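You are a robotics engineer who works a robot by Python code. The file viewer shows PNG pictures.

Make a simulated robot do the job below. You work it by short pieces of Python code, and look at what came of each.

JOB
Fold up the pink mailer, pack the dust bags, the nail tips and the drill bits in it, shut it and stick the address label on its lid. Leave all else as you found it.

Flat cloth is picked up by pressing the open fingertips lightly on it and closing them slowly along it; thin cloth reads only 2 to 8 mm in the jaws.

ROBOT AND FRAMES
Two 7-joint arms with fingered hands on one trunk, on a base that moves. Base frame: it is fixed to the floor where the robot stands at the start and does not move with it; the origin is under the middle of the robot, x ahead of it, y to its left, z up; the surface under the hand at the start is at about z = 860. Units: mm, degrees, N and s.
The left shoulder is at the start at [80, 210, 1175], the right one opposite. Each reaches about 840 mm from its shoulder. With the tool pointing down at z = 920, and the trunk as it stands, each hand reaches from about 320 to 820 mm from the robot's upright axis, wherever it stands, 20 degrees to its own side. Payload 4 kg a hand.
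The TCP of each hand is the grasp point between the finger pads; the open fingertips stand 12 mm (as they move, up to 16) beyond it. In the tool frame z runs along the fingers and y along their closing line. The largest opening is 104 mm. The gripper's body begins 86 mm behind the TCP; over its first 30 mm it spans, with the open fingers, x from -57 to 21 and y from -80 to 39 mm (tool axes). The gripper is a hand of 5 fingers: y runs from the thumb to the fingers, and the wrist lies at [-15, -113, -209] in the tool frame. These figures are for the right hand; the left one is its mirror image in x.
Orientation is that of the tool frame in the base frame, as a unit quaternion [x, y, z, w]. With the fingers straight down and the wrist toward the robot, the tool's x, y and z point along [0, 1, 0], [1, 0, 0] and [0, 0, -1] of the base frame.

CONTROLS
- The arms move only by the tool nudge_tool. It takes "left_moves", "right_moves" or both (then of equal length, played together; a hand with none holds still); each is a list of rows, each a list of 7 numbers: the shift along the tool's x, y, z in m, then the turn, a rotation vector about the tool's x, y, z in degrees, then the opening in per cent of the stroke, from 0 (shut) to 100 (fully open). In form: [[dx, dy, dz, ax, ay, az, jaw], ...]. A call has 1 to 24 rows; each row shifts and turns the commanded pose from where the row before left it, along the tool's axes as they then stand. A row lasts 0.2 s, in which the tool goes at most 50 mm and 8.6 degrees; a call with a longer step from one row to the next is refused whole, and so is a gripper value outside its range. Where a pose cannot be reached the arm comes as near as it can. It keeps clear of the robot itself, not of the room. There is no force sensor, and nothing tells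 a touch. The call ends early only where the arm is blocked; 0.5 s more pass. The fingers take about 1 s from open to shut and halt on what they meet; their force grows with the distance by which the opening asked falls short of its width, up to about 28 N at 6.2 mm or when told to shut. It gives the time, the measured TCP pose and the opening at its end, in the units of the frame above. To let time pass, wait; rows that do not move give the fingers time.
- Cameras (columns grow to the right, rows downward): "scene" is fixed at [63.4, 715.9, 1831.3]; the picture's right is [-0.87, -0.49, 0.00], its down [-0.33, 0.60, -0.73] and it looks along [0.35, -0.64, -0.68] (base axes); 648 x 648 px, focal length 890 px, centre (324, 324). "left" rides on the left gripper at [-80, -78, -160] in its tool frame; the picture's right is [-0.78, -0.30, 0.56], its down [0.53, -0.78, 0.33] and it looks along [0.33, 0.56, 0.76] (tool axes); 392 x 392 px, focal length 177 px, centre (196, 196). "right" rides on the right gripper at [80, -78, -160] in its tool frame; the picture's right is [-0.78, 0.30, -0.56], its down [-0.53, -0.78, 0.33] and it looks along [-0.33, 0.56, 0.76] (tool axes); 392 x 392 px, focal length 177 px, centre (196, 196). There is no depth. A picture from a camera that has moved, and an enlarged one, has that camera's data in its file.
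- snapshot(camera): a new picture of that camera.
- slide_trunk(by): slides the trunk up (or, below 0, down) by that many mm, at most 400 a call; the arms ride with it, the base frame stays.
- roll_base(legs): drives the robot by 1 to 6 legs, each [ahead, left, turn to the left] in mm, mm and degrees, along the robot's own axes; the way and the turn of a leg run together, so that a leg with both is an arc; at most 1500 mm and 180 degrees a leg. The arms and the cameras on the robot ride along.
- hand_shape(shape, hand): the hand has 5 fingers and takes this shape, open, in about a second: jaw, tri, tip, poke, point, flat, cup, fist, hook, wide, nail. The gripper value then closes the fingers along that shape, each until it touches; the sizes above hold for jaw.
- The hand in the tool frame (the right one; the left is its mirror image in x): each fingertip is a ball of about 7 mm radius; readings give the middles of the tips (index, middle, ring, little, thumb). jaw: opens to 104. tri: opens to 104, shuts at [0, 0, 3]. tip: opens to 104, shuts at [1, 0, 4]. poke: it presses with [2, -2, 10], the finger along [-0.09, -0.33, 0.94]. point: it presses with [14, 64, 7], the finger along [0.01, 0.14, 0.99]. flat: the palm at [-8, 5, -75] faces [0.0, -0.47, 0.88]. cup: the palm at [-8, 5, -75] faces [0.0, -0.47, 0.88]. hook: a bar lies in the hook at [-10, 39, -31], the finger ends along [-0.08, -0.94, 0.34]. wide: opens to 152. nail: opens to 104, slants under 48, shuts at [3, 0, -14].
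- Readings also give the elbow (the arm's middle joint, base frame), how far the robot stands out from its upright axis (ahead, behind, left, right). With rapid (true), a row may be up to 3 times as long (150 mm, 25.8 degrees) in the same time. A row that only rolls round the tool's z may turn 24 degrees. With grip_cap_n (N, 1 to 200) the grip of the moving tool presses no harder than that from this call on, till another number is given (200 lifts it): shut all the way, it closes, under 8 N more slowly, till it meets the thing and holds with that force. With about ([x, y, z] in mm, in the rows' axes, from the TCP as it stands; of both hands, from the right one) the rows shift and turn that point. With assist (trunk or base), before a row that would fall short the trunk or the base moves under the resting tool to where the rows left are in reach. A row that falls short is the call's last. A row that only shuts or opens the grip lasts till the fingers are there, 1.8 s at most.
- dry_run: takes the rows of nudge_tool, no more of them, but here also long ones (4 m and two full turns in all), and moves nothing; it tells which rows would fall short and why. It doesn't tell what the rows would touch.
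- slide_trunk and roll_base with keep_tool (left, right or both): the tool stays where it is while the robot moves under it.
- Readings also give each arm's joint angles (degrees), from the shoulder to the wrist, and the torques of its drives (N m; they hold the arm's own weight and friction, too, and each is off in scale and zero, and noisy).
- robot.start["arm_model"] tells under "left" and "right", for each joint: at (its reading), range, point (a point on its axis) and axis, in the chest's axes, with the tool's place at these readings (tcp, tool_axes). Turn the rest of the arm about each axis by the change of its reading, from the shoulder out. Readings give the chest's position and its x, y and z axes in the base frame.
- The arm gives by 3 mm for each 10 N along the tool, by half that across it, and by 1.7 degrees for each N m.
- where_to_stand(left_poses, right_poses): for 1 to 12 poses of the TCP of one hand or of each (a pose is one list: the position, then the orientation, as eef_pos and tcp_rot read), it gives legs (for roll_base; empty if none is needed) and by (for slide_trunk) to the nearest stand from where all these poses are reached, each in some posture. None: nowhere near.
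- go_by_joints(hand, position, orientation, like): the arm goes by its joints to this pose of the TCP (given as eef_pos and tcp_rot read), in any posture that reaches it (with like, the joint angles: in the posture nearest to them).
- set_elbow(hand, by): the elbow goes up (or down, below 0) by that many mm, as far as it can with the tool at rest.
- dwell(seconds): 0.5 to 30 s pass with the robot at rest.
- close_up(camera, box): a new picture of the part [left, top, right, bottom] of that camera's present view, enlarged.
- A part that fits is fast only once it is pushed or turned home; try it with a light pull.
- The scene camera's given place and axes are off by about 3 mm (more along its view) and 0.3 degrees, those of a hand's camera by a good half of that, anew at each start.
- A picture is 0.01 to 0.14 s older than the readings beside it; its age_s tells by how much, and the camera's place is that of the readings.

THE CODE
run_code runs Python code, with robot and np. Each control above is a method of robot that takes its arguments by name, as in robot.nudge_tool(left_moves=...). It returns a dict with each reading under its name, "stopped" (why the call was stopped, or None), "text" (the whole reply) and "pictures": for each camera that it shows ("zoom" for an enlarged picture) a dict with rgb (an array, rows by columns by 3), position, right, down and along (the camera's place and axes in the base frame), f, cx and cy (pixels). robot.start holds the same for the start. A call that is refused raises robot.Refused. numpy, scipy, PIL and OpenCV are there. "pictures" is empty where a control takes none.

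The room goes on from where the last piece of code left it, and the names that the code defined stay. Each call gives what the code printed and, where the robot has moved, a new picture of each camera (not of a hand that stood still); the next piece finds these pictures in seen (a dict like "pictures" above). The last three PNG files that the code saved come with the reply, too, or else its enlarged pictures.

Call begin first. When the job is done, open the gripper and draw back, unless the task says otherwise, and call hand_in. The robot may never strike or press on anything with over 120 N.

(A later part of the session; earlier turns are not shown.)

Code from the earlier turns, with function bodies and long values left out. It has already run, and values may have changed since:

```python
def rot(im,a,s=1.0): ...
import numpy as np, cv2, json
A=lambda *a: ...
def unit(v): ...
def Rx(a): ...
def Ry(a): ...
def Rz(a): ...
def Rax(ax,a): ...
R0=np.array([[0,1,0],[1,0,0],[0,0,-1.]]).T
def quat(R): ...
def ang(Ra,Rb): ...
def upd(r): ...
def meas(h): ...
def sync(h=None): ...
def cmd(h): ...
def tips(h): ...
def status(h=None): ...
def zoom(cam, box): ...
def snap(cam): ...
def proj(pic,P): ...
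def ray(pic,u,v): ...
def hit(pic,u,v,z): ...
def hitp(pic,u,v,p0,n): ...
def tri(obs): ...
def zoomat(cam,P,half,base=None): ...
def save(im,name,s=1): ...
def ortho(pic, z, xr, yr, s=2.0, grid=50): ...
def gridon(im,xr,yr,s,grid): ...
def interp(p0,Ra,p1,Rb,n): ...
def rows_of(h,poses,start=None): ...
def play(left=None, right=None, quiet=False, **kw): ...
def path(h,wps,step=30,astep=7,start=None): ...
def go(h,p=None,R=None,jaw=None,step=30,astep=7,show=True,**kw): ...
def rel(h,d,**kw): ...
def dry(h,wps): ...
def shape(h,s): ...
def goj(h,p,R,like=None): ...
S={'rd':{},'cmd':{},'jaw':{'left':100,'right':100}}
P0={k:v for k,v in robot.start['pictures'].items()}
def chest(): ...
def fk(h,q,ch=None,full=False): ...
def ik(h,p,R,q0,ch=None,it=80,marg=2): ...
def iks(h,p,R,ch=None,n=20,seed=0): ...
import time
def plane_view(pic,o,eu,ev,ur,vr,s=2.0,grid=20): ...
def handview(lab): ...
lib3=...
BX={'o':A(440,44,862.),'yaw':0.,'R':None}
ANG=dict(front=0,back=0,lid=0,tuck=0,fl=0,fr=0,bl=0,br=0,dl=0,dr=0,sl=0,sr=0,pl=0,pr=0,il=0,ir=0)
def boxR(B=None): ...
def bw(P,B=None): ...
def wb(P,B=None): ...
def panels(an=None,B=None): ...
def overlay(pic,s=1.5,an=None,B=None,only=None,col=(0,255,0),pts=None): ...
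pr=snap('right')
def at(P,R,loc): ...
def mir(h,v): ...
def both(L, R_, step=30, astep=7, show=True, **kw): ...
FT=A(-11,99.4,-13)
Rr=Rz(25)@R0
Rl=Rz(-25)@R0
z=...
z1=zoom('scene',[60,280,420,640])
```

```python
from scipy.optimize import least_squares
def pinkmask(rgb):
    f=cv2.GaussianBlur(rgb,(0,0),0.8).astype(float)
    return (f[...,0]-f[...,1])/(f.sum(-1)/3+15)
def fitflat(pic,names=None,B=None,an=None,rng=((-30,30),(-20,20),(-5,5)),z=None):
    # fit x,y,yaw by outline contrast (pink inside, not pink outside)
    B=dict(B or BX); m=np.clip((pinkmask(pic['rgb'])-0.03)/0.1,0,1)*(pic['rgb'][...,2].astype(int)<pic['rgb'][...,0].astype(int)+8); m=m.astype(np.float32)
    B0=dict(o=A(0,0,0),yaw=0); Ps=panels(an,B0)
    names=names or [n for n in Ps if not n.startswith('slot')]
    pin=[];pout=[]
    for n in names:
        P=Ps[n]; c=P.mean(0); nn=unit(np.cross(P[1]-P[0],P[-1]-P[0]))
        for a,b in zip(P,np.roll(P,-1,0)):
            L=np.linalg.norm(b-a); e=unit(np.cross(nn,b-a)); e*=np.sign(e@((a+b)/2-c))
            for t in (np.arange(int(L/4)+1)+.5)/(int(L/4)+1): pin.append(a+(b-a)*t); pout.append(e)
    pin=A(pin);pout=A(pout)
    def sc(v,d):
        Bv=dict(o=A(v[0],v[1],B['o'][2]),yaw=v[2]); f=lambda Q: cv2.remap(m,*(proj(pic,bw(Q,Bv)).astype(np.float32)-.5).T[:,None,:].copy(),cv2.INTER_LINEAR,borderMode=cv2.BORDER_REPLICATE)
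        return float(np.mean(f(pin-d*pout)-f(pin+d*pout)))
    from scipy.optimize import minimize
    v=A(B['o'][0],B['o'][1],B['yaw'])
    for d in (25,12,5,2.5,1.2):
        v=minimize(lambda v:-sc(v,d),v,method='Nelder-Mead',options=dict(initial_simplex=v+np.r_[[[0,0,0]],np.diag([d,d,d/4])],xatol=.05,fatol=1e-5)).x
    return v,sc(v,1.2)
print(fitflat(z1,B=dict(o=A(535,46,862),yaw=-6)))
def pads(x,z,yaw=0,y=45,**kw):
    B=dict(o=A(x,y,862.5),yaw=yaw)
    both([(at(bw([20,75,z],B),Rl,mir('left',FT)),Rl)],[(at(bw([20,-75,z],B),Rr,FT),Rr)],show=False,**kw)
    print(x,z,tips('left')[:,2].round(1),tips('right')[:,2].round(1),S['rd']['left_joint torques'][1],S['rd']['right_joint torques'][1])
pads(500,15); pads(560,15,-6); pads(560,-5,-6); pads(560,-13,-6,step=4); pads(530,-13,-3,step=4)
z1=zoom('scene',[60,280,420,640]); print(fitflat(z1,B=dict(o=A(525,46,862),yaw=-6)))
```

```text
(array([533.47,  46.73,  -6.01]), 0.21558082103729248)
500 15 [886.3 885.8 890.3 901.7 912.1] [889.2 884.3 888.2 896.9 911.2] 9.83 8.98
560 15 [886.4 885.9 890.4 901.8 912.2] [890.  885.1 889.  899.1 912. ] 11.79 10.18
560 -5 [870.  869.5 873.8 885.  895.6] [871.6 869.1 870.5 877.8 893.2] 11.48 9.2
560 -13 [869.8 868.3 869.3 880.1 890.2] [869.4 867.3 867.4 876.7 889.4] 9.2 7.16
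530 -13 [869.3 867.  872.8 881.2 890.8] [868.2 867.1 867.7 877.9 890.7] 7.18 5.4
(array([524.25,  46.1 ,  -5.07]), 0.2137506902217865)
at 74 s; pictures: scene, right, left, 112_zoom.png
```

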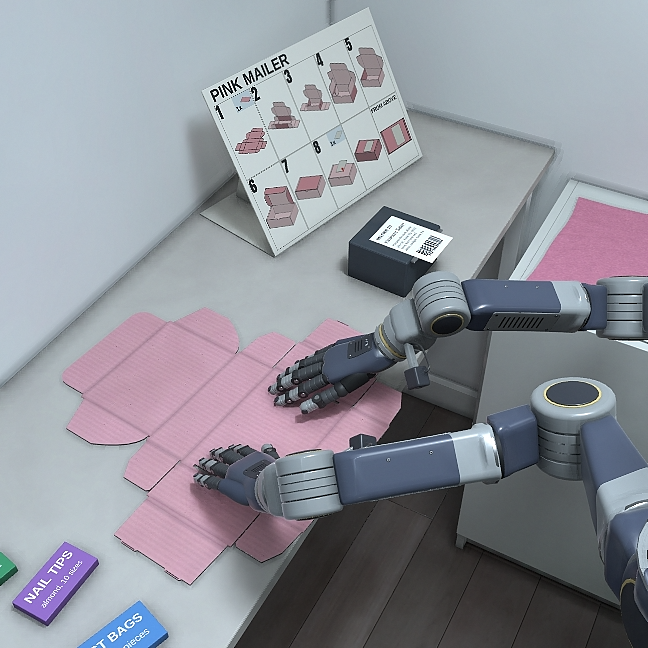

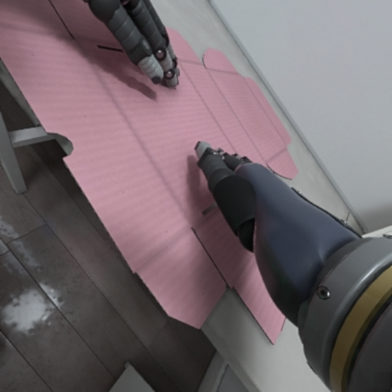

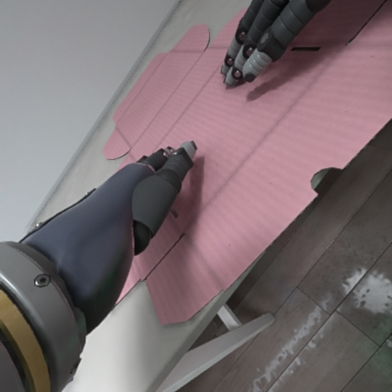

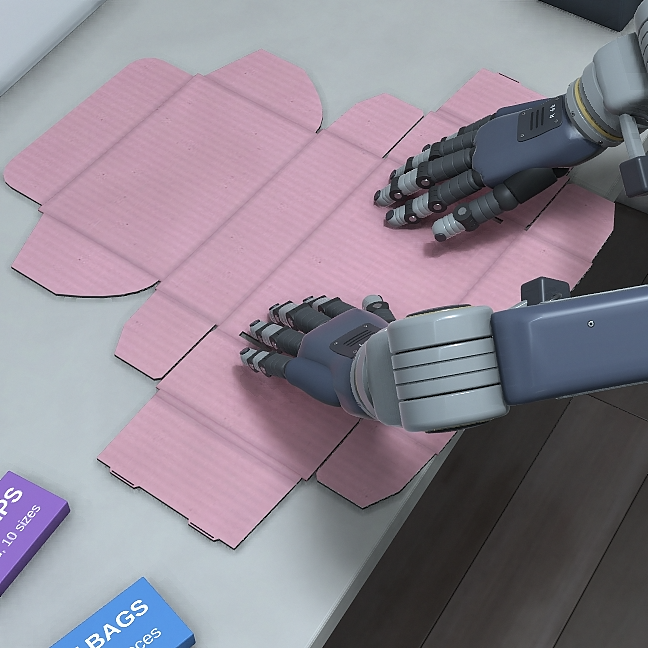

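```python
v=A(524,46,-5)
for i in range(2):
    pads(cmd('right')[0][0]+75,15); pads(600,15,-6); pads(600,-5,-6); pads(600,-13,-6,step=4); pads(510,-13,8,step=6)
    z1=zoom('scene',[60,280,420,640]); v,s_=fitflat(z1,B=dict(o=A(v[0]-25,v[1],862),yaw=v[2]+2)); print(v,s_)
    if v[0]<470: break
BX.update(o=A(v[0],v[1],862),yaw=v[2]); save(overlay(z1,1.2),'b.png')
```

```text
526.31159906628 15 [889.7 875.  893.  902.  912.4] [887.2 868.2 886.  895.3 908.8] 11.58 9.89
600 15 [889.3 885.2 892.5 901.7 912.1] [886.5 880.  885.3 894.3 908.2] 12.88 11.59
600 -5 [871.2 867.5 874.4 883.4 893.8] [870.6 869.3 869.5 877.9 891.6] 12.11 9.64
600 -13 [870.1 868.6 872.  880.6 890.4] [868.2 867.5 868.6 875.8 888.5] 10.07 7.49
510 -13 [872.4 868.1 874.4 882.9 892.2] [870.9 867.2 870.7 879.5 891.7] 5.98 5.15
[439.29  20.09  10.05] 0.19825929403305054
at 82 s; pictures: scene, right, left, b.png
```

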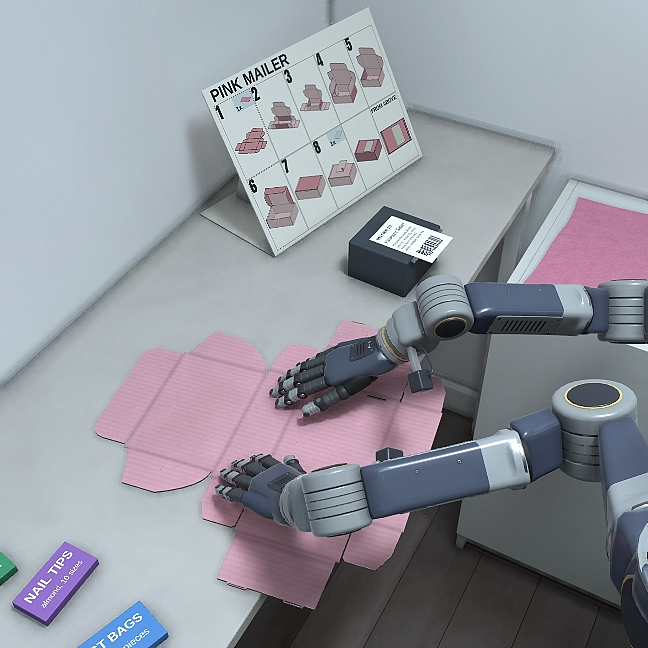

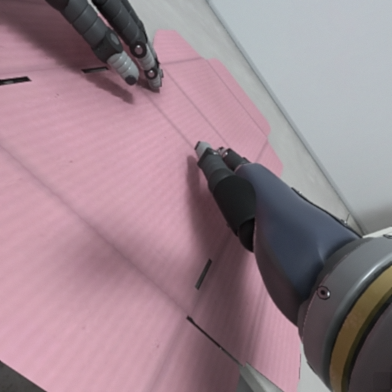

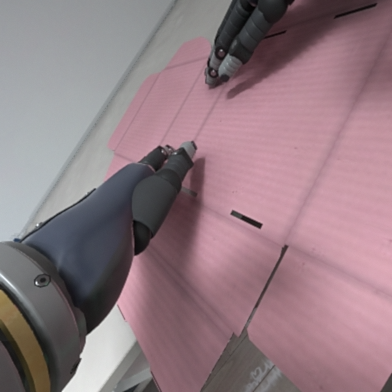

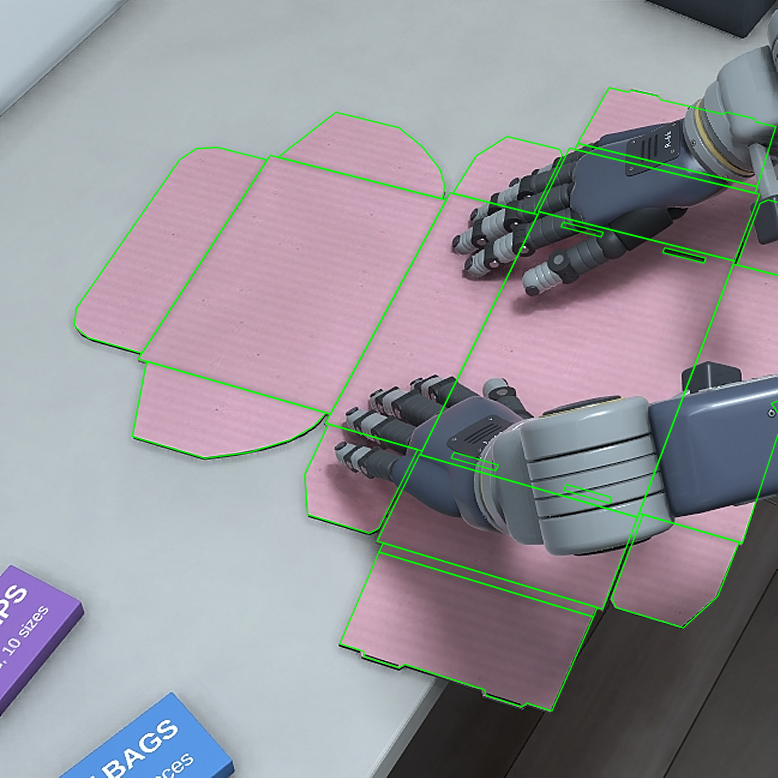

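```python
def shift_blank(o,yaw,hands=('left','right'),step=5):
    T={}
    for h in hands:
        p,R=cmd(h); tip=p+R@mir(h,FT); loc=wb(tip); new=bw(loc,dict(o=A(o[0],o[1],BX['o'][2]),yaw=yaw))
        R2=Rz(yaw-BX['yaw'])@R if len(hands)==1 else R
        T[h]=(at(new,R2,mir(h,FT)),R2)
    if len(hands)==2: both([T['left']],[T['right']],step=step)
    else: go(hands[0],*T[hands[0]],step=step)
shift_blank((432,40),0)
z1=zoom('scene',[60,280,420,640]); v,s_=fitflat(z1,B=dict(o=A(435,35,862),yaw=3)); print(v,s_)
BX.update(o=A(v[0],v[1],862),yaw=v[2])
```

```text
left pos [432.5 156.  845.8] err [-1.4 -2.5  9.3] aerr [-0.9 -2.6 -0.4] open 96.1 flat q [-55.4, 68.0, 96.7, 94.6, -29.3, -71.9, -74.9] elb [118.0, 12.5, 1063.6]
right pos [431.1 -55.3 842.4] err [2.6 0.2 5.9] aerr [ 1.1 -2.6 -0.2] open 95.8 flat q [41.4, 46.6, -76.3, 94.4, 34.0, -65.1, 18.9] elb [120.2, -326.2, 965.4]
[431.18  27.13   6.19] 0.19400593638420105
at 83 s; pictures: scene, right, left, 122_zoom.png
```

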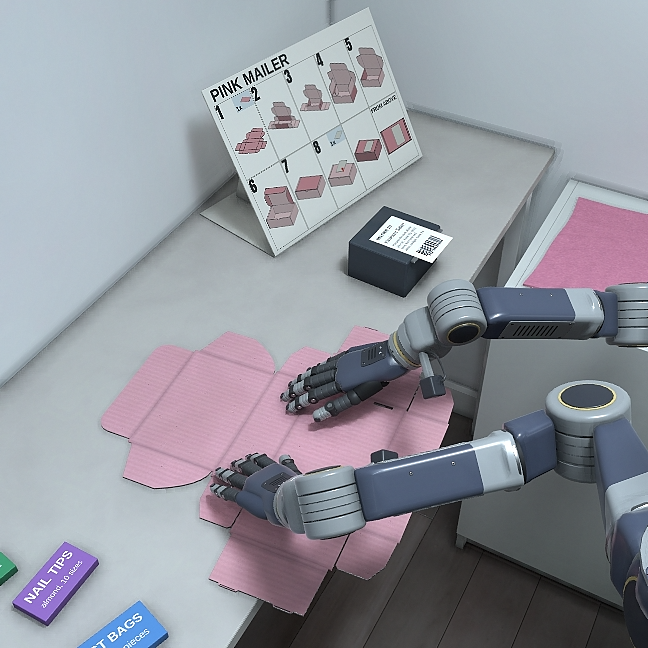

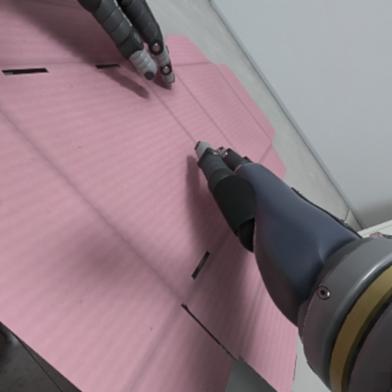

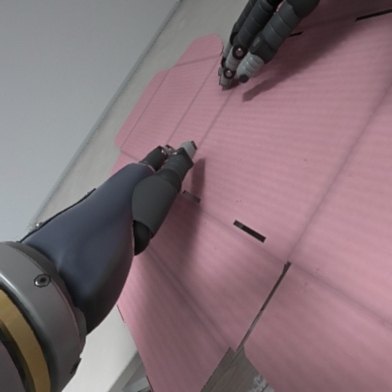

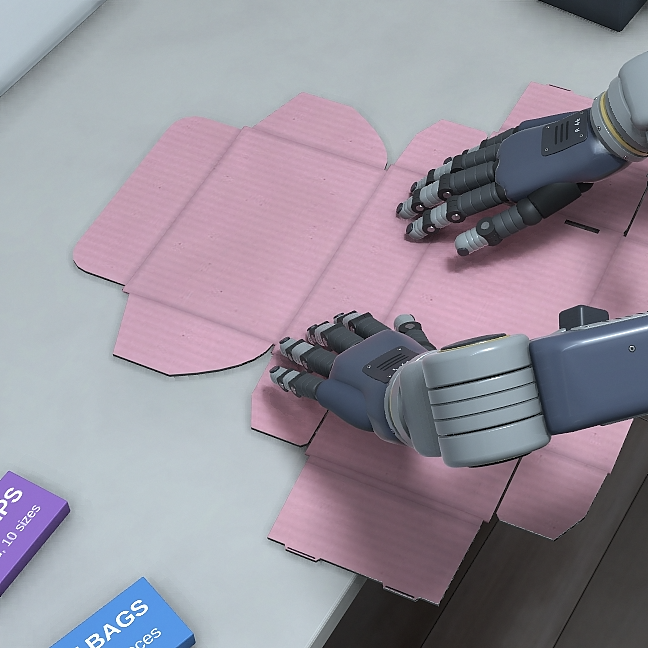

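```python
both([(cmd('left')[0]+A(0,0,30),)],[(cmd('right')[0]+A(0,0,30),)],step=8,show=False)
both([(cmd('left')[0]+A(0,120,130),)],[(cmd('right')[0]+A(-40,-100,110),)],show=False)
shape('left','jaw')
z1=zoom('scene',[60,290,470,648-0]) if False else None
Rl=Rz(-80)@R0
q,e=ik('left',A(460,150,1000),Rl,[37,52,-73,88,41,-66,17]); print(q,e,fk('left',q,full=True)[2][3])
goj('left',A(460,150,1000),Rl,like=q)
z1=zoom('scene',[100,290,458,648]); v,s_=fitflat(z1,B=dict(o=A(431,27,862),yaw=6)); print(v,s_)
BX.update(o=A(v[0],v[1],862),yaw=v[2]); save(overlay(z1,1.2),'b.png')
```

```text
[ 29.8   77.48 -61.21  65.58  93.75 -85.49 -47.99] 0.013161321233776089 [ 217.1   411.88 1099.64]
left pos [460.5 150.8 998.8] err [ 0.5  0.8 -1.2] aerr [-0.   0.1 -0. ] open 96.6 jaw q [29.8, 76.6, -59.9, 66.3, 92.5, -86.3, -47.8] elb [214.8, 411.0, 1096.6]
[422.59  33.72   2.8 ] 0.2105756253004074
at 92 s; pictures: scene, right, left, b.png
```

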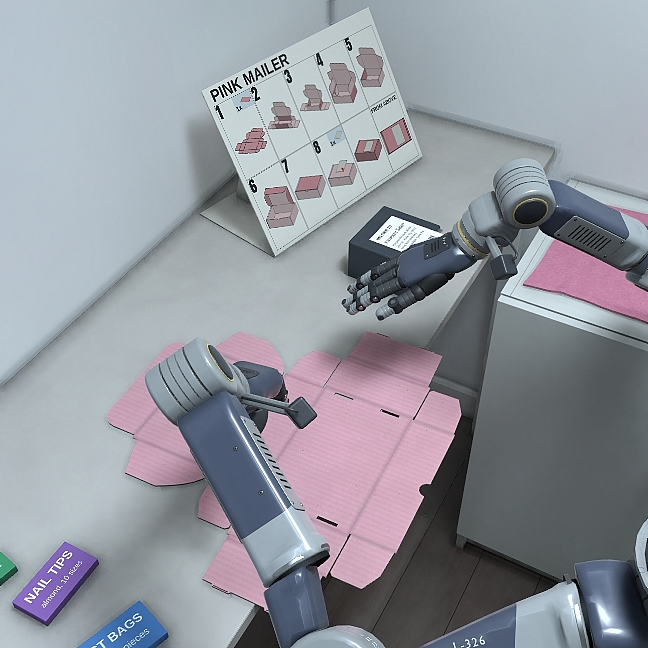

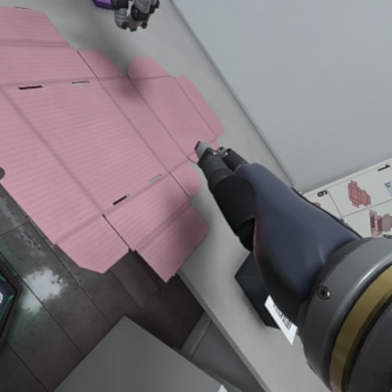

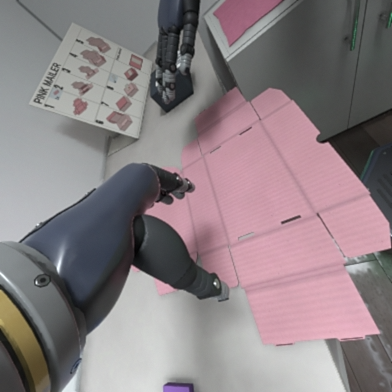

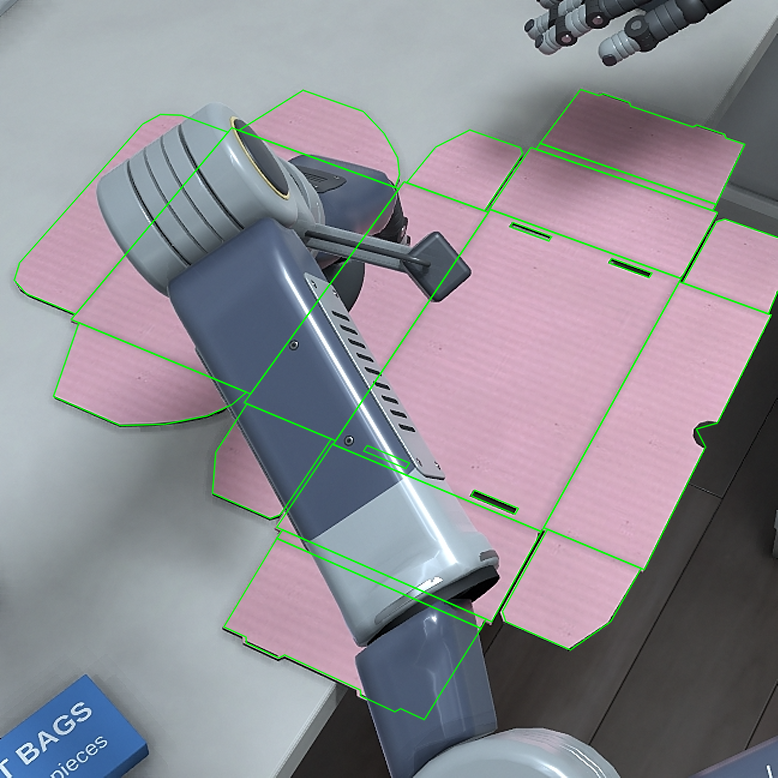

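```python
r=upd(robot.roll_base(legs=[[-90,0,0]])); sync(); print(S['rd']['robot x, y, heading'])
def ori(yaw,pitch=0,roll=0): return Rz(yaw)@Ry(-pitch)@Rx(roll)@R0
Rl=ori(-80)
go('left',bw([25,25,90]),Rl,70)
go('left',bw([25,25,20]),Rl,70)
go('left',bw([25,25,7]),Rl,70,step=4)
print(tips('left'))
FT=A(-11,106,-19)
Rp=ori(15,25)
def arc_front(a,r=45,off=9,Y=-30): 
    a=np.radians(a); return bw([-70-r*np.cos(a)-off*np.sin(a),Y,r*np.sin(a)-off*np.cos(a)])
w=[(at(bw([-190,-60,60]),Rp,FT),Rp),(at(bw([-170,-40,-25]),Rp,FT),Rp),(at(bw([-112,-30,-25]),Rp,FT),Rp),(at(arc_front(90),Rp,FT),Rp)]
print(dry('right',w)); print(cmd('right')[0],w[0][0])
print(ik('right',w[1][0],Rp,S['rd']['right_joint angles']))
```

```text
[-193.9, 40.6, -0.1]
left pos [446.2  57.9 951.9] err [-0.1 -2.  -0.1] aerr [-0.   0.1 -0.1] open 70.0 jaw q [6.5, 79.6, -58.9, 34.2, 89.5, -77.8, -58.9] elb [169.1, 303.1, 1112.6]
left pos [446.7  58.6 883.4] err [ 0.4 -1.3  1.4] aerr [-0.   0.1 -0. ] open 73.4 jaw q [5.7, 73.7, -60.5, 31.1, 89.5, -72.1, -64.5] elb [164.9, 294.7, 1083.1]
left pos [445.6  58.9 873.9] err [-0.7 -1.   4.9] aerr [-0.1 -0.2 -0. ] open 73.4 jaw q [5.1, 72.9, -60.1, 29.9, 89.4, -71.2, -65.8] elb [164.6, 292.9, 1077.7]
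[[447.53  14.55 870.38]
 [463.48  19.09 870.94]
 [480.74  20.21 874.11]
 [495.6   22.04 886.57]
 [438.02 103.15 871.2 ]]
every row is in reach
right fingertips at the last pose, as now bent (base frame): [[329.0, 18.0, 909.0], [344.0, -1.0, 906.0], [342.0, -25.0, 909.0], [322.0, -52.0, 907.0], [278.0, 34.0, 913.0]]
[ 295.7 -154.1  975.5] [147.87 -47.67 859.98]
(array([ 105.  ,   32.17, -145.  ,  116.53,  -10.73,  -39.78,   39.94]), np.float64(42.91589304194492))
at 101 s; pictures: scene, right, left
```

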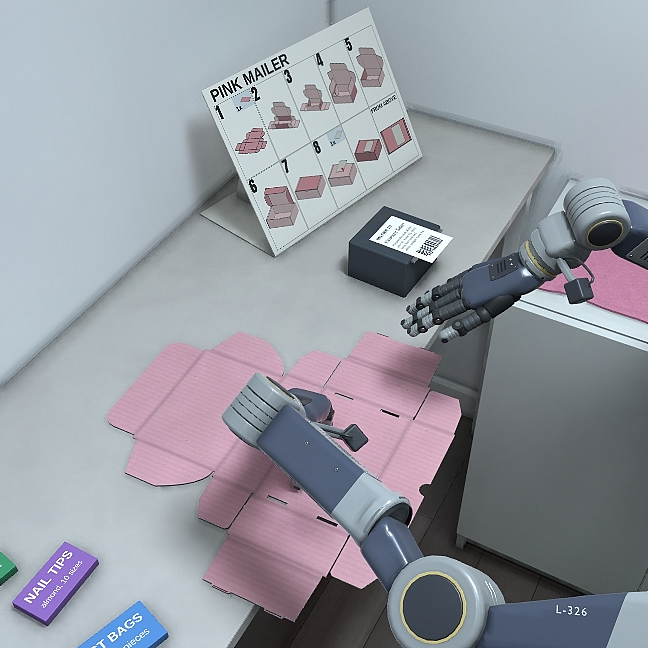

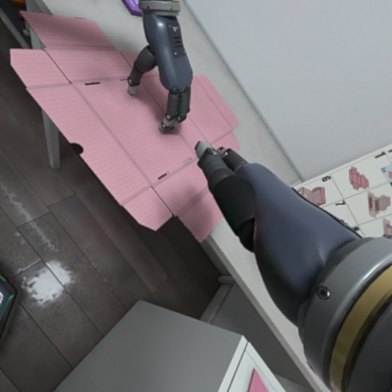

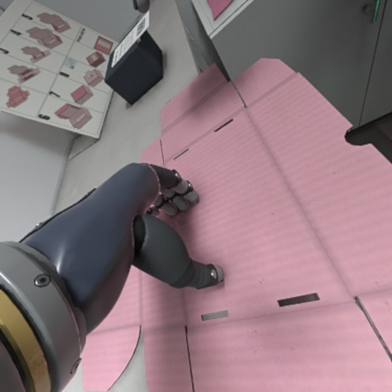

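```python
print(tri([(seen['scene'],498,300),(seen['right'],247,337)]))
print(tri([(seen['scene'],498,300),(seen['left'],298,0)]))
Rp=ori(25,25)
def sim(h,wps,q=None):
    q=A(q if q is not None else S['rd'][h+'_joint angles']); worst=0
    for p,R,j in path(h,wps,step=40,astep=10):
        q,e=ik(h,p,R,q); worst=max(worst,e)
    pts=fk(h,q,full=True)[2]
    print('sim',h,q.round(0),'worst',round(worst,1),'elbow',pts[3].round(0),'wrist',pts[5].round(0)); return q
w=[(at(bw([-155,-60,60]),Rp,FT),Rp),(at(bw([-155,-40,-25]),Rp,FT),Rp)]
sim('right',w); print(dry('right',w))
play(right=path('right',w[:1])); status('right')
```

```text
(array([ 370.36, -476.14,  777.96]), [3.039033206849824, 3.039033206850167])
(array([ 279.94, -206.2 ,  930.32]), [69.34393393839345, 69.3439339383935])
sim right [ 105.   37. -145.  114.  -11.  -27.   38.] worst 13.6 elbow [-179. -354.  947.] wrist [  35. -144.  925.]
every row is in reach
right fingertips at the last pose, as now bent (base frame): [[250.0, 2.0, 839.0], [269.0, -15.0, 836.0], [270.0, -39.0, 838.0], [256.0, -69.0, 837.0], [198.0, 8.0, 843.0]]
right pos [186.1 -61.7 862. ] err [-0.2 -0.7  2. ] aerr [ 0.  -0.2 -0.1] open 95.8 flat q [107.5, 41.6, -141.2, 129.5, -3.8, -37.0, 32.2] elb [-192.2, -362.3, 960.8]
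at 103 s; pictures: scene, right
```

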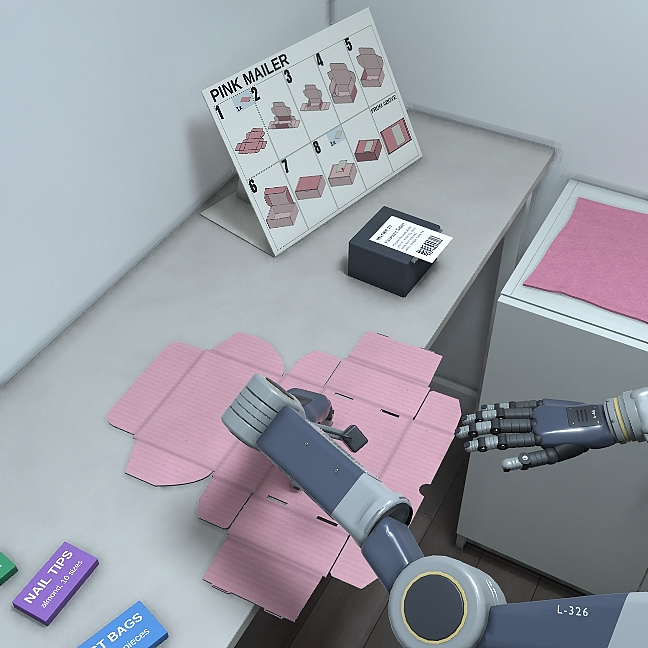

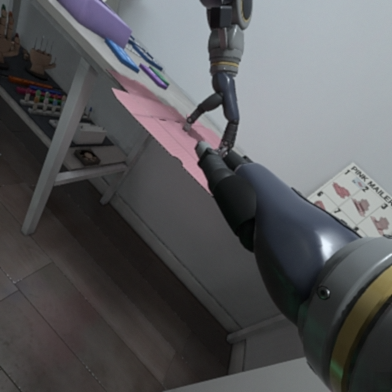

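```python
w=[(at(bw([-155,-30,-25]),Rp,FT),Rp),(at(bw([-114,-20,-25]),Rp,FT),Rp)]
play(right=path('right',w,step=20)); status('right')
w=[(at(arc_front(a,Y=-20),Rp,FT),Rp) for a in range(-10,91,10)]
play(right=path('right',w,step=20)); status()
za=zoom('scene',[250,350,500,600]); ANG['front']=90; save(overlay(za,1.0),'a.png')
go('right',at(bw([-150,-30,75]),Rp,FT),step=15)
zb=zoom('scene',[250,350,500,600]); save(overlay(zb,1.0),'b.png')
```

```text
right pos [225.8 -17.9 777.7] err [0.5 1.2 2.7] aerr [-0.2  0.1 -0.2] open 95.8 flat q [79.6, 39.3, -134.9, 109.2, -28.0, -36.1, 65.8] elb [-95.0, -369.8, 952.4]
left pos [450.3  57.1 884. ] err [ 4.  -2.8 15. ] aerr [ 0.1 -0.7  0.3] open 69.4 jaw q [4.6, 74.0, -60.0, 29.1, 89.4, -71.3, -65.5] elb [163.9, 291.4, 1085.3]
right pos [257.5 -18.4 844.2] err [-2.7 -1.  -0.8] aerr [ 0.3  0.3 -0.1] open 95.8 flat q [66.9, 45.6, -118.4, 115.4, -8.9, -43.9, 57.5] elb [-47.5, -377.9, 971.8]
right pos [188.8 -33.6 877. ] err [-1.  -2.8  2. ] aerr [ 0.3 -0.1  0.1] open 95.8 flat q [80.4, 49.1, -132.8, 130.8, -16.1, -49.4, 59.6] elb [-89.8, -405.4, 993.1]
at 110 s; pictures: scene, right, left, a.png, b.png
```

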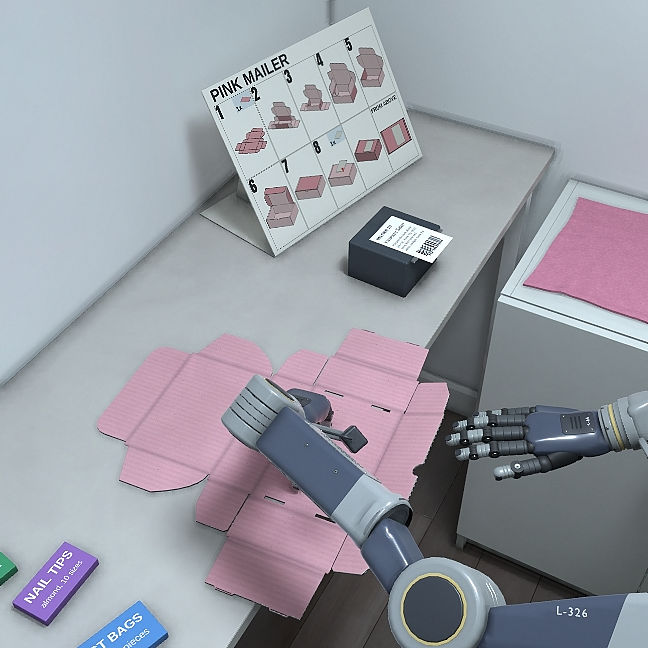

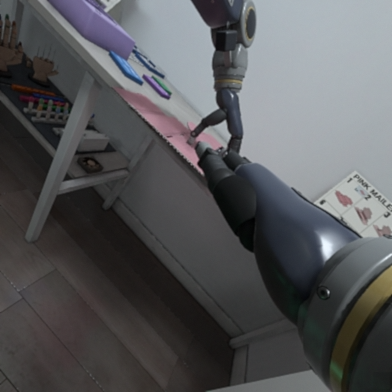

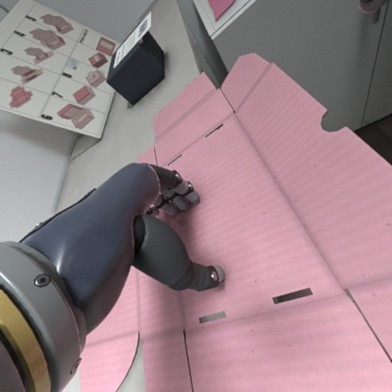

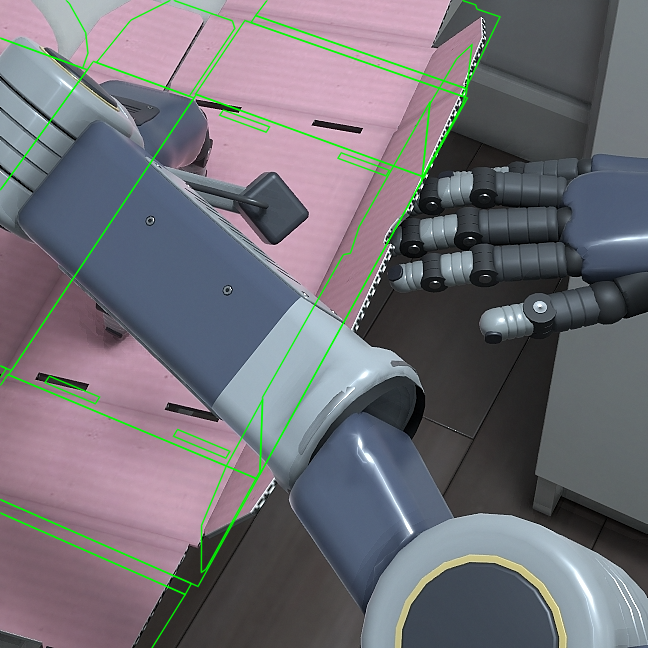

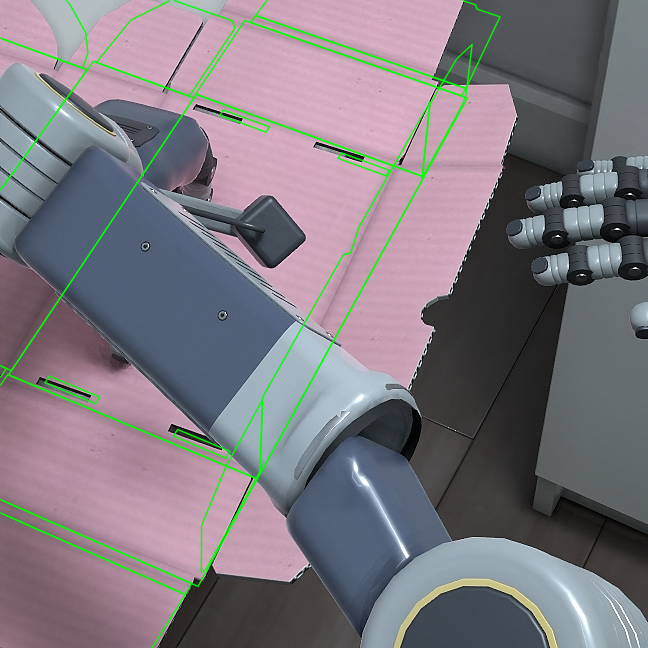

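```python
lib4=r'''
from scipy.optimize import minimize
def samples(names,an,B,ds=3.):
    Ps=panels(an,B); pin=[];pt=[]
    for n in names:
        P=Ps[n]
        for a,b in zip(P,np.roll(P,-1,0)):
            L=np.linalg.norm(b-a); k=int(round(L/ds+0.501)); t=(np.arange(k)+.5)/k
            pin.append(a+np.outer(t,b-a)); pt.append(np.tile((b-a)/L,(k,1)))
    return np.vstack(pin),np.vstack(pt)
def grads(pic,sig):
    key=('g',sig)
    if key not in pic:
        f=cv2.GaussianBlur(pic['rgb'].astype(np.float32),(0,0),sig); L=np.log(f.mean(-1)+20); m=(f[...,0]-f[...,1])/(f.mean(-1)+15)*3
        ch=np.dstack([L,m]).astype(np.float32)
        gx=cv2.Sobel(ch,cv2.CV_32F,1,0)/8*sig; gy=cv2.Sobel(ch,cv2.CV_32F,0,1)/8*sig
        pk=cv2.GaussianBlur(cv2.dilate((pinkmask(pic['rgb'])>0.07).astype(np.float32),np.ones((int(3*sig)+2,)*2)),(0,0),sig)
        pic[key]=np.dstack([gx,gy])*pk[...,None]
    return pic[key]
def escore(pics,names,an,B,sig,cap=0.03):
    P,T=samples(names,an,B); tot=0
    for pic in pics:
        ok=((P-pic['position'])@pic['along'])>20
        uv=proj(pic,P); d=proj(pic,P+T)-uv; d/=np.linalg.norm(d,axis=1,keepdims=True)+1e-9
        g=cv2.remap(grads(pic,sig),*(uv.astype(np.float32)-.5).T[:,None,:].copy(),cv2.INTER_LINEAR)[0]
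        gn=np.hypot(g[:,0]*d[:,1]-g[:,2]*d[:,0],g[:,1]*d[:,1]-g[:,3]*d[:,0]); gt=np.hypot(g[:,0]*d[:,0]+g[:,2]*d[:,1],g[:,1]*d[:,0]+g[:,3]*d[:,1])
        tot+=np.mean(np.tanh(np.maximum(gn-gt,0)/cap)*ok)
    return tot/len(pics)
def scan(pics,key,names,lo=-10,hi=170,st=1.5,sig=1.5,setit=True):
    xs=np.arange(lo,hi,st); s=A([escore(pics,names,{**ANG,key:a},BX,sig) for a in xs])
    pk=[i for i in range(len(xs)) if s[i]==s[max(0,i-4):i+5].max()]; pk=sorted(pk,key=lambda i:-s[i])[:3]
    print(key,[(float(xs[i]),round(float(s[i]),2)) for i in pk])
    if setit: ANG[key]=float(xs[pk[0]])
    return xs[pk[0]]
def fit(pics,names,keys=(),pose=True,sigs=(6,3,1.5)):
    def unpack(v):
        B=dict(BX); i=0
        if pose: B.update(o=A(v[0],v[1],BX['o'][2]),yaw=v[2]); i=3
        return {**ANG,**{k:float(v[i+j]) for j,k in enumerate(keys)}},B
    v=A(([BX['o'][0],BX['o'][1],BX['yaw']] if pose else [])+[ANG[k] for k in keys]); sc=A(([1,1,.4] if pose else [])+[1.2]*len(keys))
    for sg in sigs:
        r=minimize(lambda v:-escore(pics,names,*unpack(v),sg),v,method='Nelder-Mead',options=dict(initial_simplex=v+np.r_[[0*sc],np.diag(sc*sg*.8)],xatol=.1,fatol=1e-4,maxfev=120*len(v))); v=r.x
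    an,B=unpack(v); ANG.update(an); BX.update(B); print('fit',BX['o'].round(1),round(BX['yaw'],1),{k:round(ANG[k],1) for k in keys},round(-r.fun,2))
def views(ims,name,cols=None):
    H=max(i.shape[0] for i in ims); ims=[cv2.copyMakeBorder(i,0,H-i.shape[0],0,0,cv2.BORDER_CONSTANT) for i in ims]
    save(np.hstack(ims),name)
'''
open('lib4.py','w').write(lib4); exec(lib4)
z1=zoom('scene',[100,290,458,648]); pl=snap('left')
t=time.time()
fit([z1],['lid','tuck','dl','dr','bl','br','ir','il','sr','slotAr','slotBr'],sigs=(10,5,2.5,1.5))
scan([z1],'front',['front','fl','fr'],hi=100); scan([pl],'front',['front','fl','fr'],hi=100); print(time.time()-t)
status('left')
views([overlay(z1,1.0),overlay(pl,1.65)],'a.png')
```

```text
fit [430.1  36.2 862. ] 6.1 {} 0.7
front [(26.0, 0.48), (80.0, 0.48), (53.0, 0.22)]
front [(90.5, 0.59), (23.0, 0.48), (74.0, 0.33)]
4.395472288131714
left pos [447.9  60.  874.8] err [1.6 0.1 5.8] aerr [-0.7 -0.3  0.1] open 71.7 jaw q [5.3, 72.7, -59.8, 29.9, 89.5, -70.9, -66.1] elb [162.5, 294.2, 1080.3]
at 110 s; pictures: a.png
```

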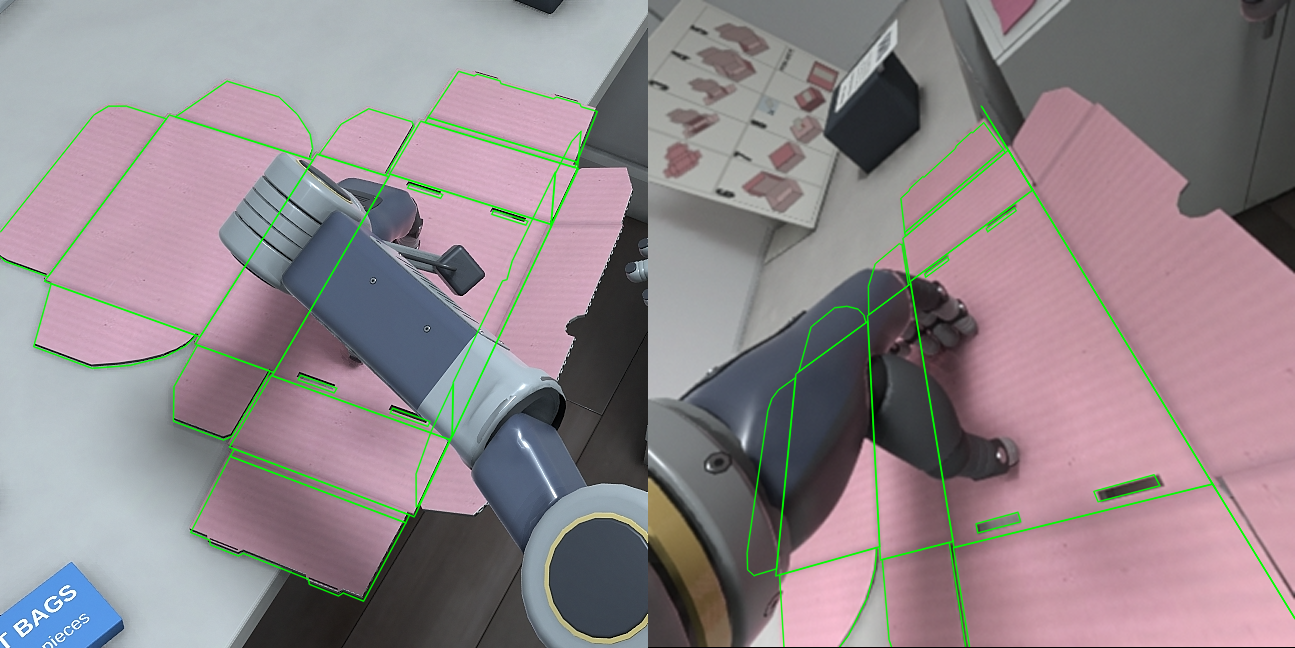

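```python
ANG['front']=24
sc=snap('scene')
for n,(u,v) in dict(d1=(404,298),d2=(348,275),b1=(275,256),b2=(422,156),b3=(201,215),wall=(100,305),wall2=(5,383)).items(): print(n,hit(sc,u,v,860.5).round(0))
p=hit(sc,404,298,860.5); print([ (z,proj(sc,[p[0],p[1],z]).round(0)) for z in (900,920,930,940)])
rel('left',[0,0,40],show=False)
go('right',[200,-250,1020],ori(50,20),show=False)
r=upd(robot.roll_base(legs=[[175,0,0]],keep_tool='left')); print(r['stopped'],S['rd']['robot x, y, heading']); sync('right'); status()
```

```text
d1 [ 482. -308.  860.]
d2 [ 590. -315.  861.]
b1 [ 725. -299.  861.]
b2 [ 634. -714.  860.]
b3 [ 906. -336.  860.]
wall [908. -52. 860.]
wall2 [919. 154. 860.]
[(900, array([405., 280.])), (920, array([406., 270.])), (930, array([407., 265.])), (940, array([407., 260.]))]
None [-27.7, 43.8, 0.0]
left pos [443.7  59.1 911.1] err [-2.6 -0.8  2.1] aerr [-0.   0.1 -0.1] open 75.1 jaw q [31.3, 61.1, -71.2, 90.5, 78.3, -74.3, -30.2] elb [266.3, 402.4, 1026.3]
right pos [ 369.2 -249.3 1020.2] err [0. 0. 0.] aerr [0. 0. 0.] open 95.8 flat q [95.6, 59.2, -65.3, 111.2, 105.2, -78.2, -40.3] elb [12.6, -417.8, 1013.7]
at 121 s; pictures: scene, right, left
```

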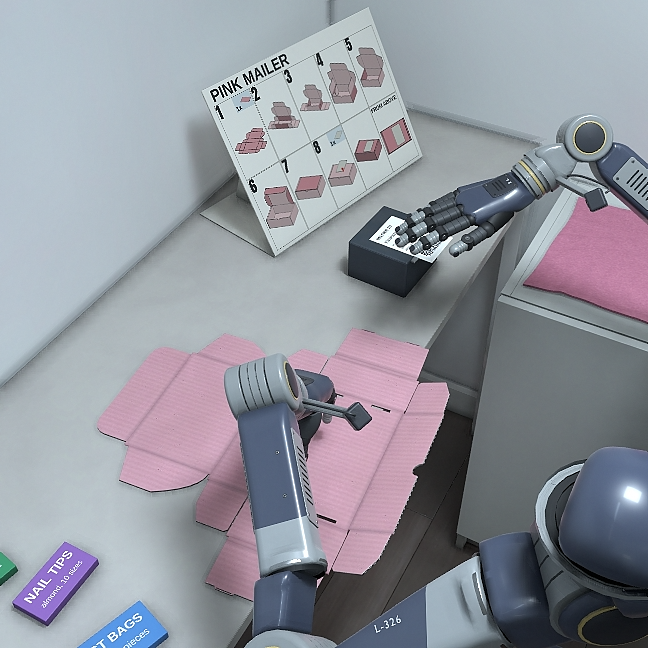

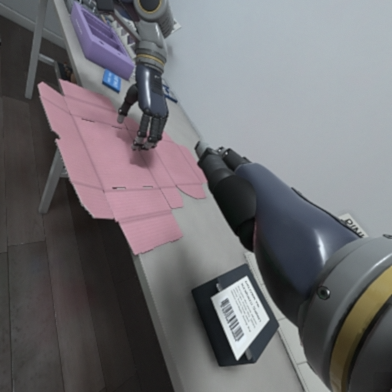

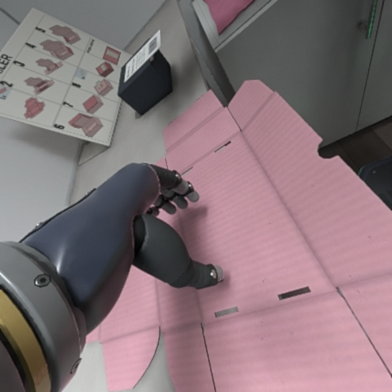

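```python
go('left',[470,200,1010],ori(-75,5),show=False)
shape('left','flat')
FL=mir('left',FT); Rl=ori(-70,22)
pl0=at(bw([232,185,18]),Rl,FL)
sim('left',[(pl0+A(0,0,60),Rl),(pl0,Rl)]); sim('left',[(at(bw([230,85,18]),Rl,FL),Rl)])
play(left=path('left',[(pl0+A(0,0,60),Rl),(pl0,Rl)])); status('left'); print(tips('left'))
shape('right','jaw'); 
Rr=ori(85)
go('right',bw([-108,0,80]),Rr,10); print(tips('right'))
```

```text
sim left [  31.   66.  -48.   12.  104.  -84. -105.] worst 0.4 elbow [ 275.  405. 1043.] wrist [551. 504. 974.]
sim left [ 30.  58. -50.  32. 102. -73. -91.] worst 0.3 elbow [ 261.  389. 1008.] wrist [559. 404. 974.]
left pos [598.2 326.6 825.9] err [-1.4 -0.   3.2] aerr [-0.1  0.1 -0.3] open 0.0 flat q [33.0, 65.0, -46.7, 15.3, 102.4, -84.4, -103.2] elb [270.2, 406.9, 1037.7]
[[613.26 248.27 879.52]
 [637.87 243.95 884.39]
 [656.14 261.44 884.49]
 [667.84 292.83 883.22]
 [572.28 281.22 890.82]]
right pos [324.2  27.4 941.6] err [ 1.5  2.7 -0.4] aerr [0.1 0.1 0.1] open 9.8 jaw q [40.8, 68.3, -81.6, 115.8, 82.3, -70.3, -14.3] elb [251.5, -366.8, 1061.8]
[[318.65  39.93 937.74]
 [336.18  38.42 937.6 ]
 [352.55  38.41 941.27]
 [368.46  38.72 953.74]
 [322.85  14.17 939.47]]
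at 131 s; pictures: scene, right, left
```

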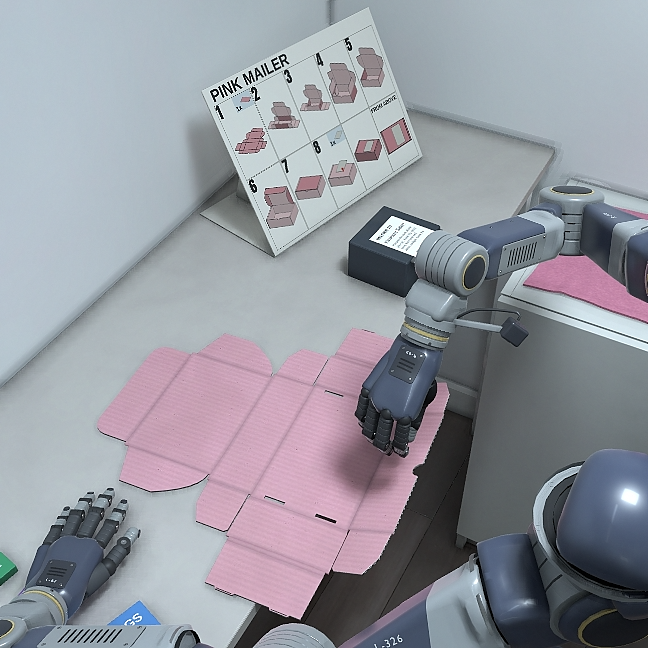

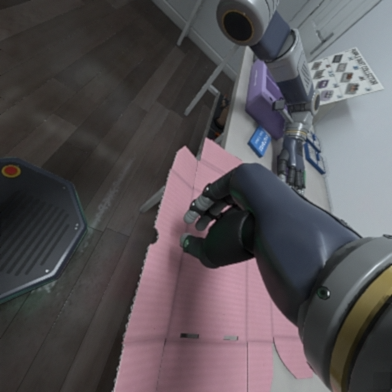

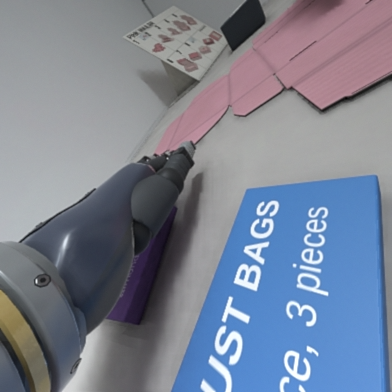

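```python
zr=zoom('right',[235,30,345,140])
go('right',bw([-108,0,32]),Rr,step=15,show=False)
go('right',bw([-106,0,-12]),Rr,step=5)
z1=zoom('scene',[40,290,398,648])
views([cv2.resize(zr['rgb'],(648,648)),z1['rgb']],'a.png')
```

```text
right pos [326.6  26.  851.2] err [1.9 1.1 1.2] aerr [0.1 0.1 0.1] open 11.0 jaw q [45.9, 57.8, -96.0, 110.7, 71.4, -61.3, -23.1] elb [218.3, -366.2, 1021.8]
at 134 s; pictures: scene, right, a.png
```

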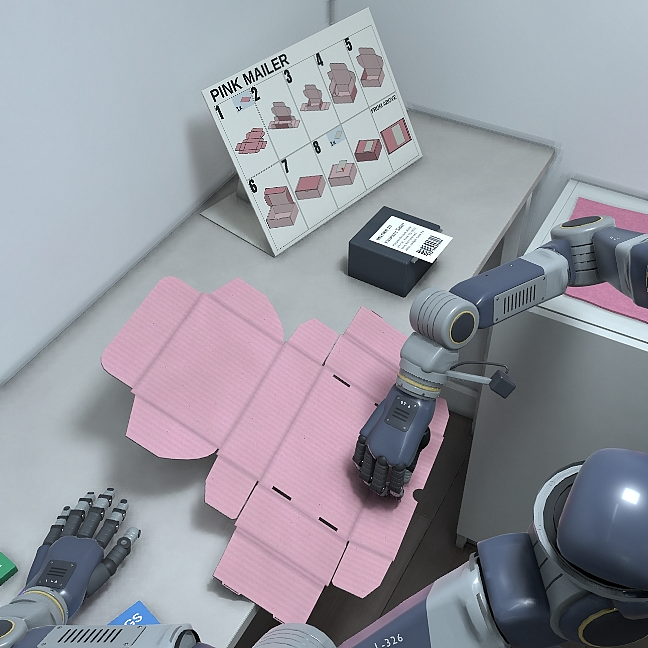

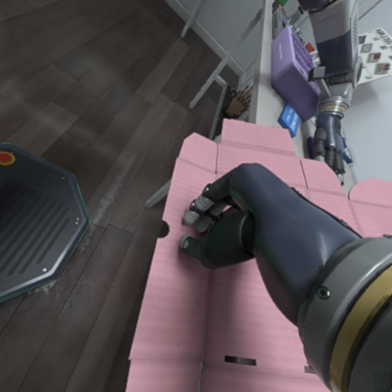

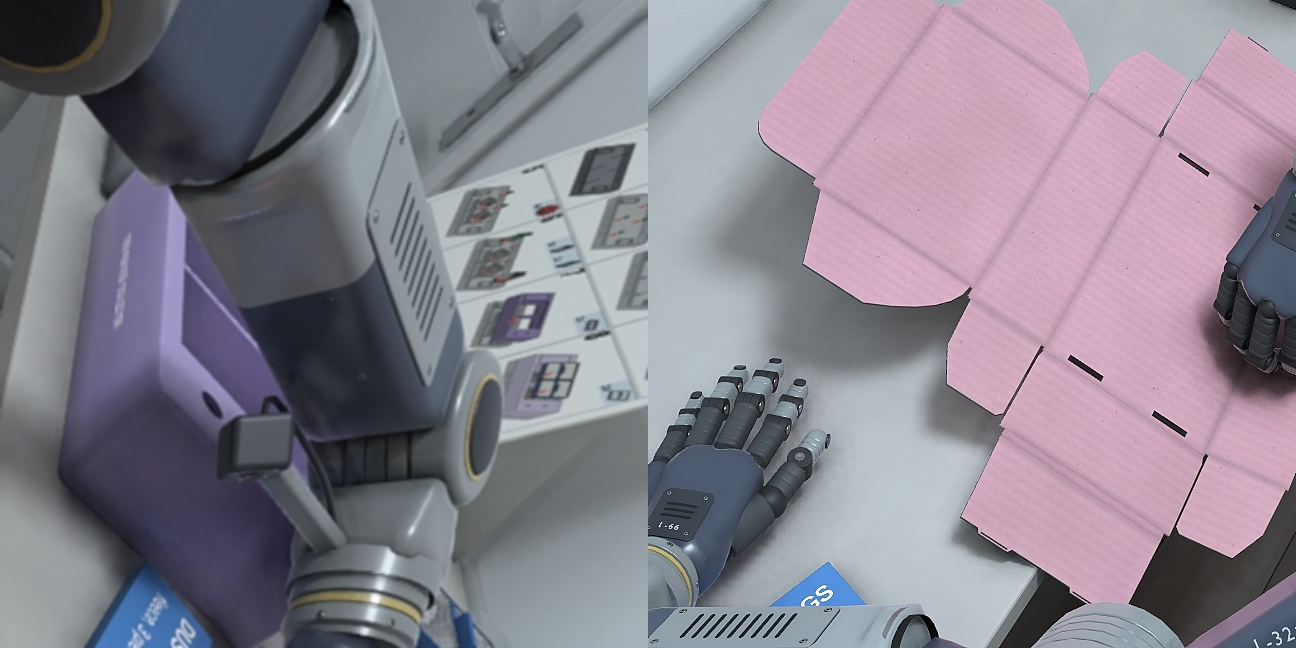

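```python
def tilted(v):
    Rt=Ry(-v[3]); pv=A(400,0,861); return dict(o=Rt@(A(v[0],v[1],862)-pv)+pv,yaw=v[2],R=Rt@Rz(v[2]))
nm=['floor','back','lid','tuck','dl','dr','bl','br','il','sl','slotAl','slotBl','slotAr']
best=max([(escore([z1],nm,{**ANG,'back':b},tilted([430,36,6.1,t]),5),t,b) for t in range(5,30) for b in (-8,-4,0)]); print(best)
v=A(430,36,6.1,best[1],best[2])
for sg in (5,2.5,1.5):
    r=minimize(lambda v:-escore([z1],nm,{**ANG,'back':v[4]},tilted(v),sg),v,method='Nelder-Mead',options=dict(initial_simplex=v+np.r_[[0*v],np.diag([1,1,.4,.4,.5])*sg])); v=r.x
print(v,r.fun); print(panels({**ANG,'back':v[4]},tilted(v))['dl'].round(0))
print('purple', hit(zr,62,478,861), hit(P0['left'],157,374,861))
```

```text
(np.float64(0.5698163542680056), 26, 0)
[428.68  35.09   6.95  26.8    0.86] -0.5874268377503612
[[536. 149. 932.]
 [538. 161. 933.]
 [544. 176. 936.]
 [560. 196. 945.]
 [580. 211. 955.]
 [624. 217. 978.]
 [647. 164. 990.]]
purple [492.78 298.21 861.  ] [431.5  499.28 861.  ]
at 134 s; pictures: none, as the robot has not moved
```

```python
BX.update(o=A(428.7,35.1,862),yaw=7.0)
Rl=ori(-72,22)
go('left',at([635,120,888],Rl,FL),Rl,step=15); print(tips('left'))
go('left',at([635,120,905],Rl,FL),Rl,step=8,show=False)
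go('right',bw([-106,0,45]),step=5,show=False)
go('right',bw([-80,0,90]),show=False)
Rr=ori(40,30)
go('right',bw([12,-5,75]),Rr,10)
z1=zoom('scene',[40,290,398,648])
views([z1['rgb']],'a.png')
```

```text
left pos [594.7 202.3 828.3] err [-1.7 -1.  -2.4] aerr [ 0.1  0.1 -0.2] open 0.0 flat q [31.5, 55.2, -50.8, 41.1, 98.8, -72.6, -85.7] elb [248.8, 387.6, 994.3]
[[608.21 122.45 882.79]
 [631.63 118.2  886.53]
 [650.47 135.08 886.67]
 [663.93 165.79 886.67]
 [567.31 157.6  893.09]]
right pos [443.6  32.8 937.8] err [2.4 1.2 0.8] aerr [0.  0.3 0.1] open 11.8 jaw q [56.6, 35.9, -89.5, 118.3, 26.2, -47.0, 13.5] elb [135.2, -325.2, 931.4]
at 143 s; pictures: scene, right, left, a.png
```

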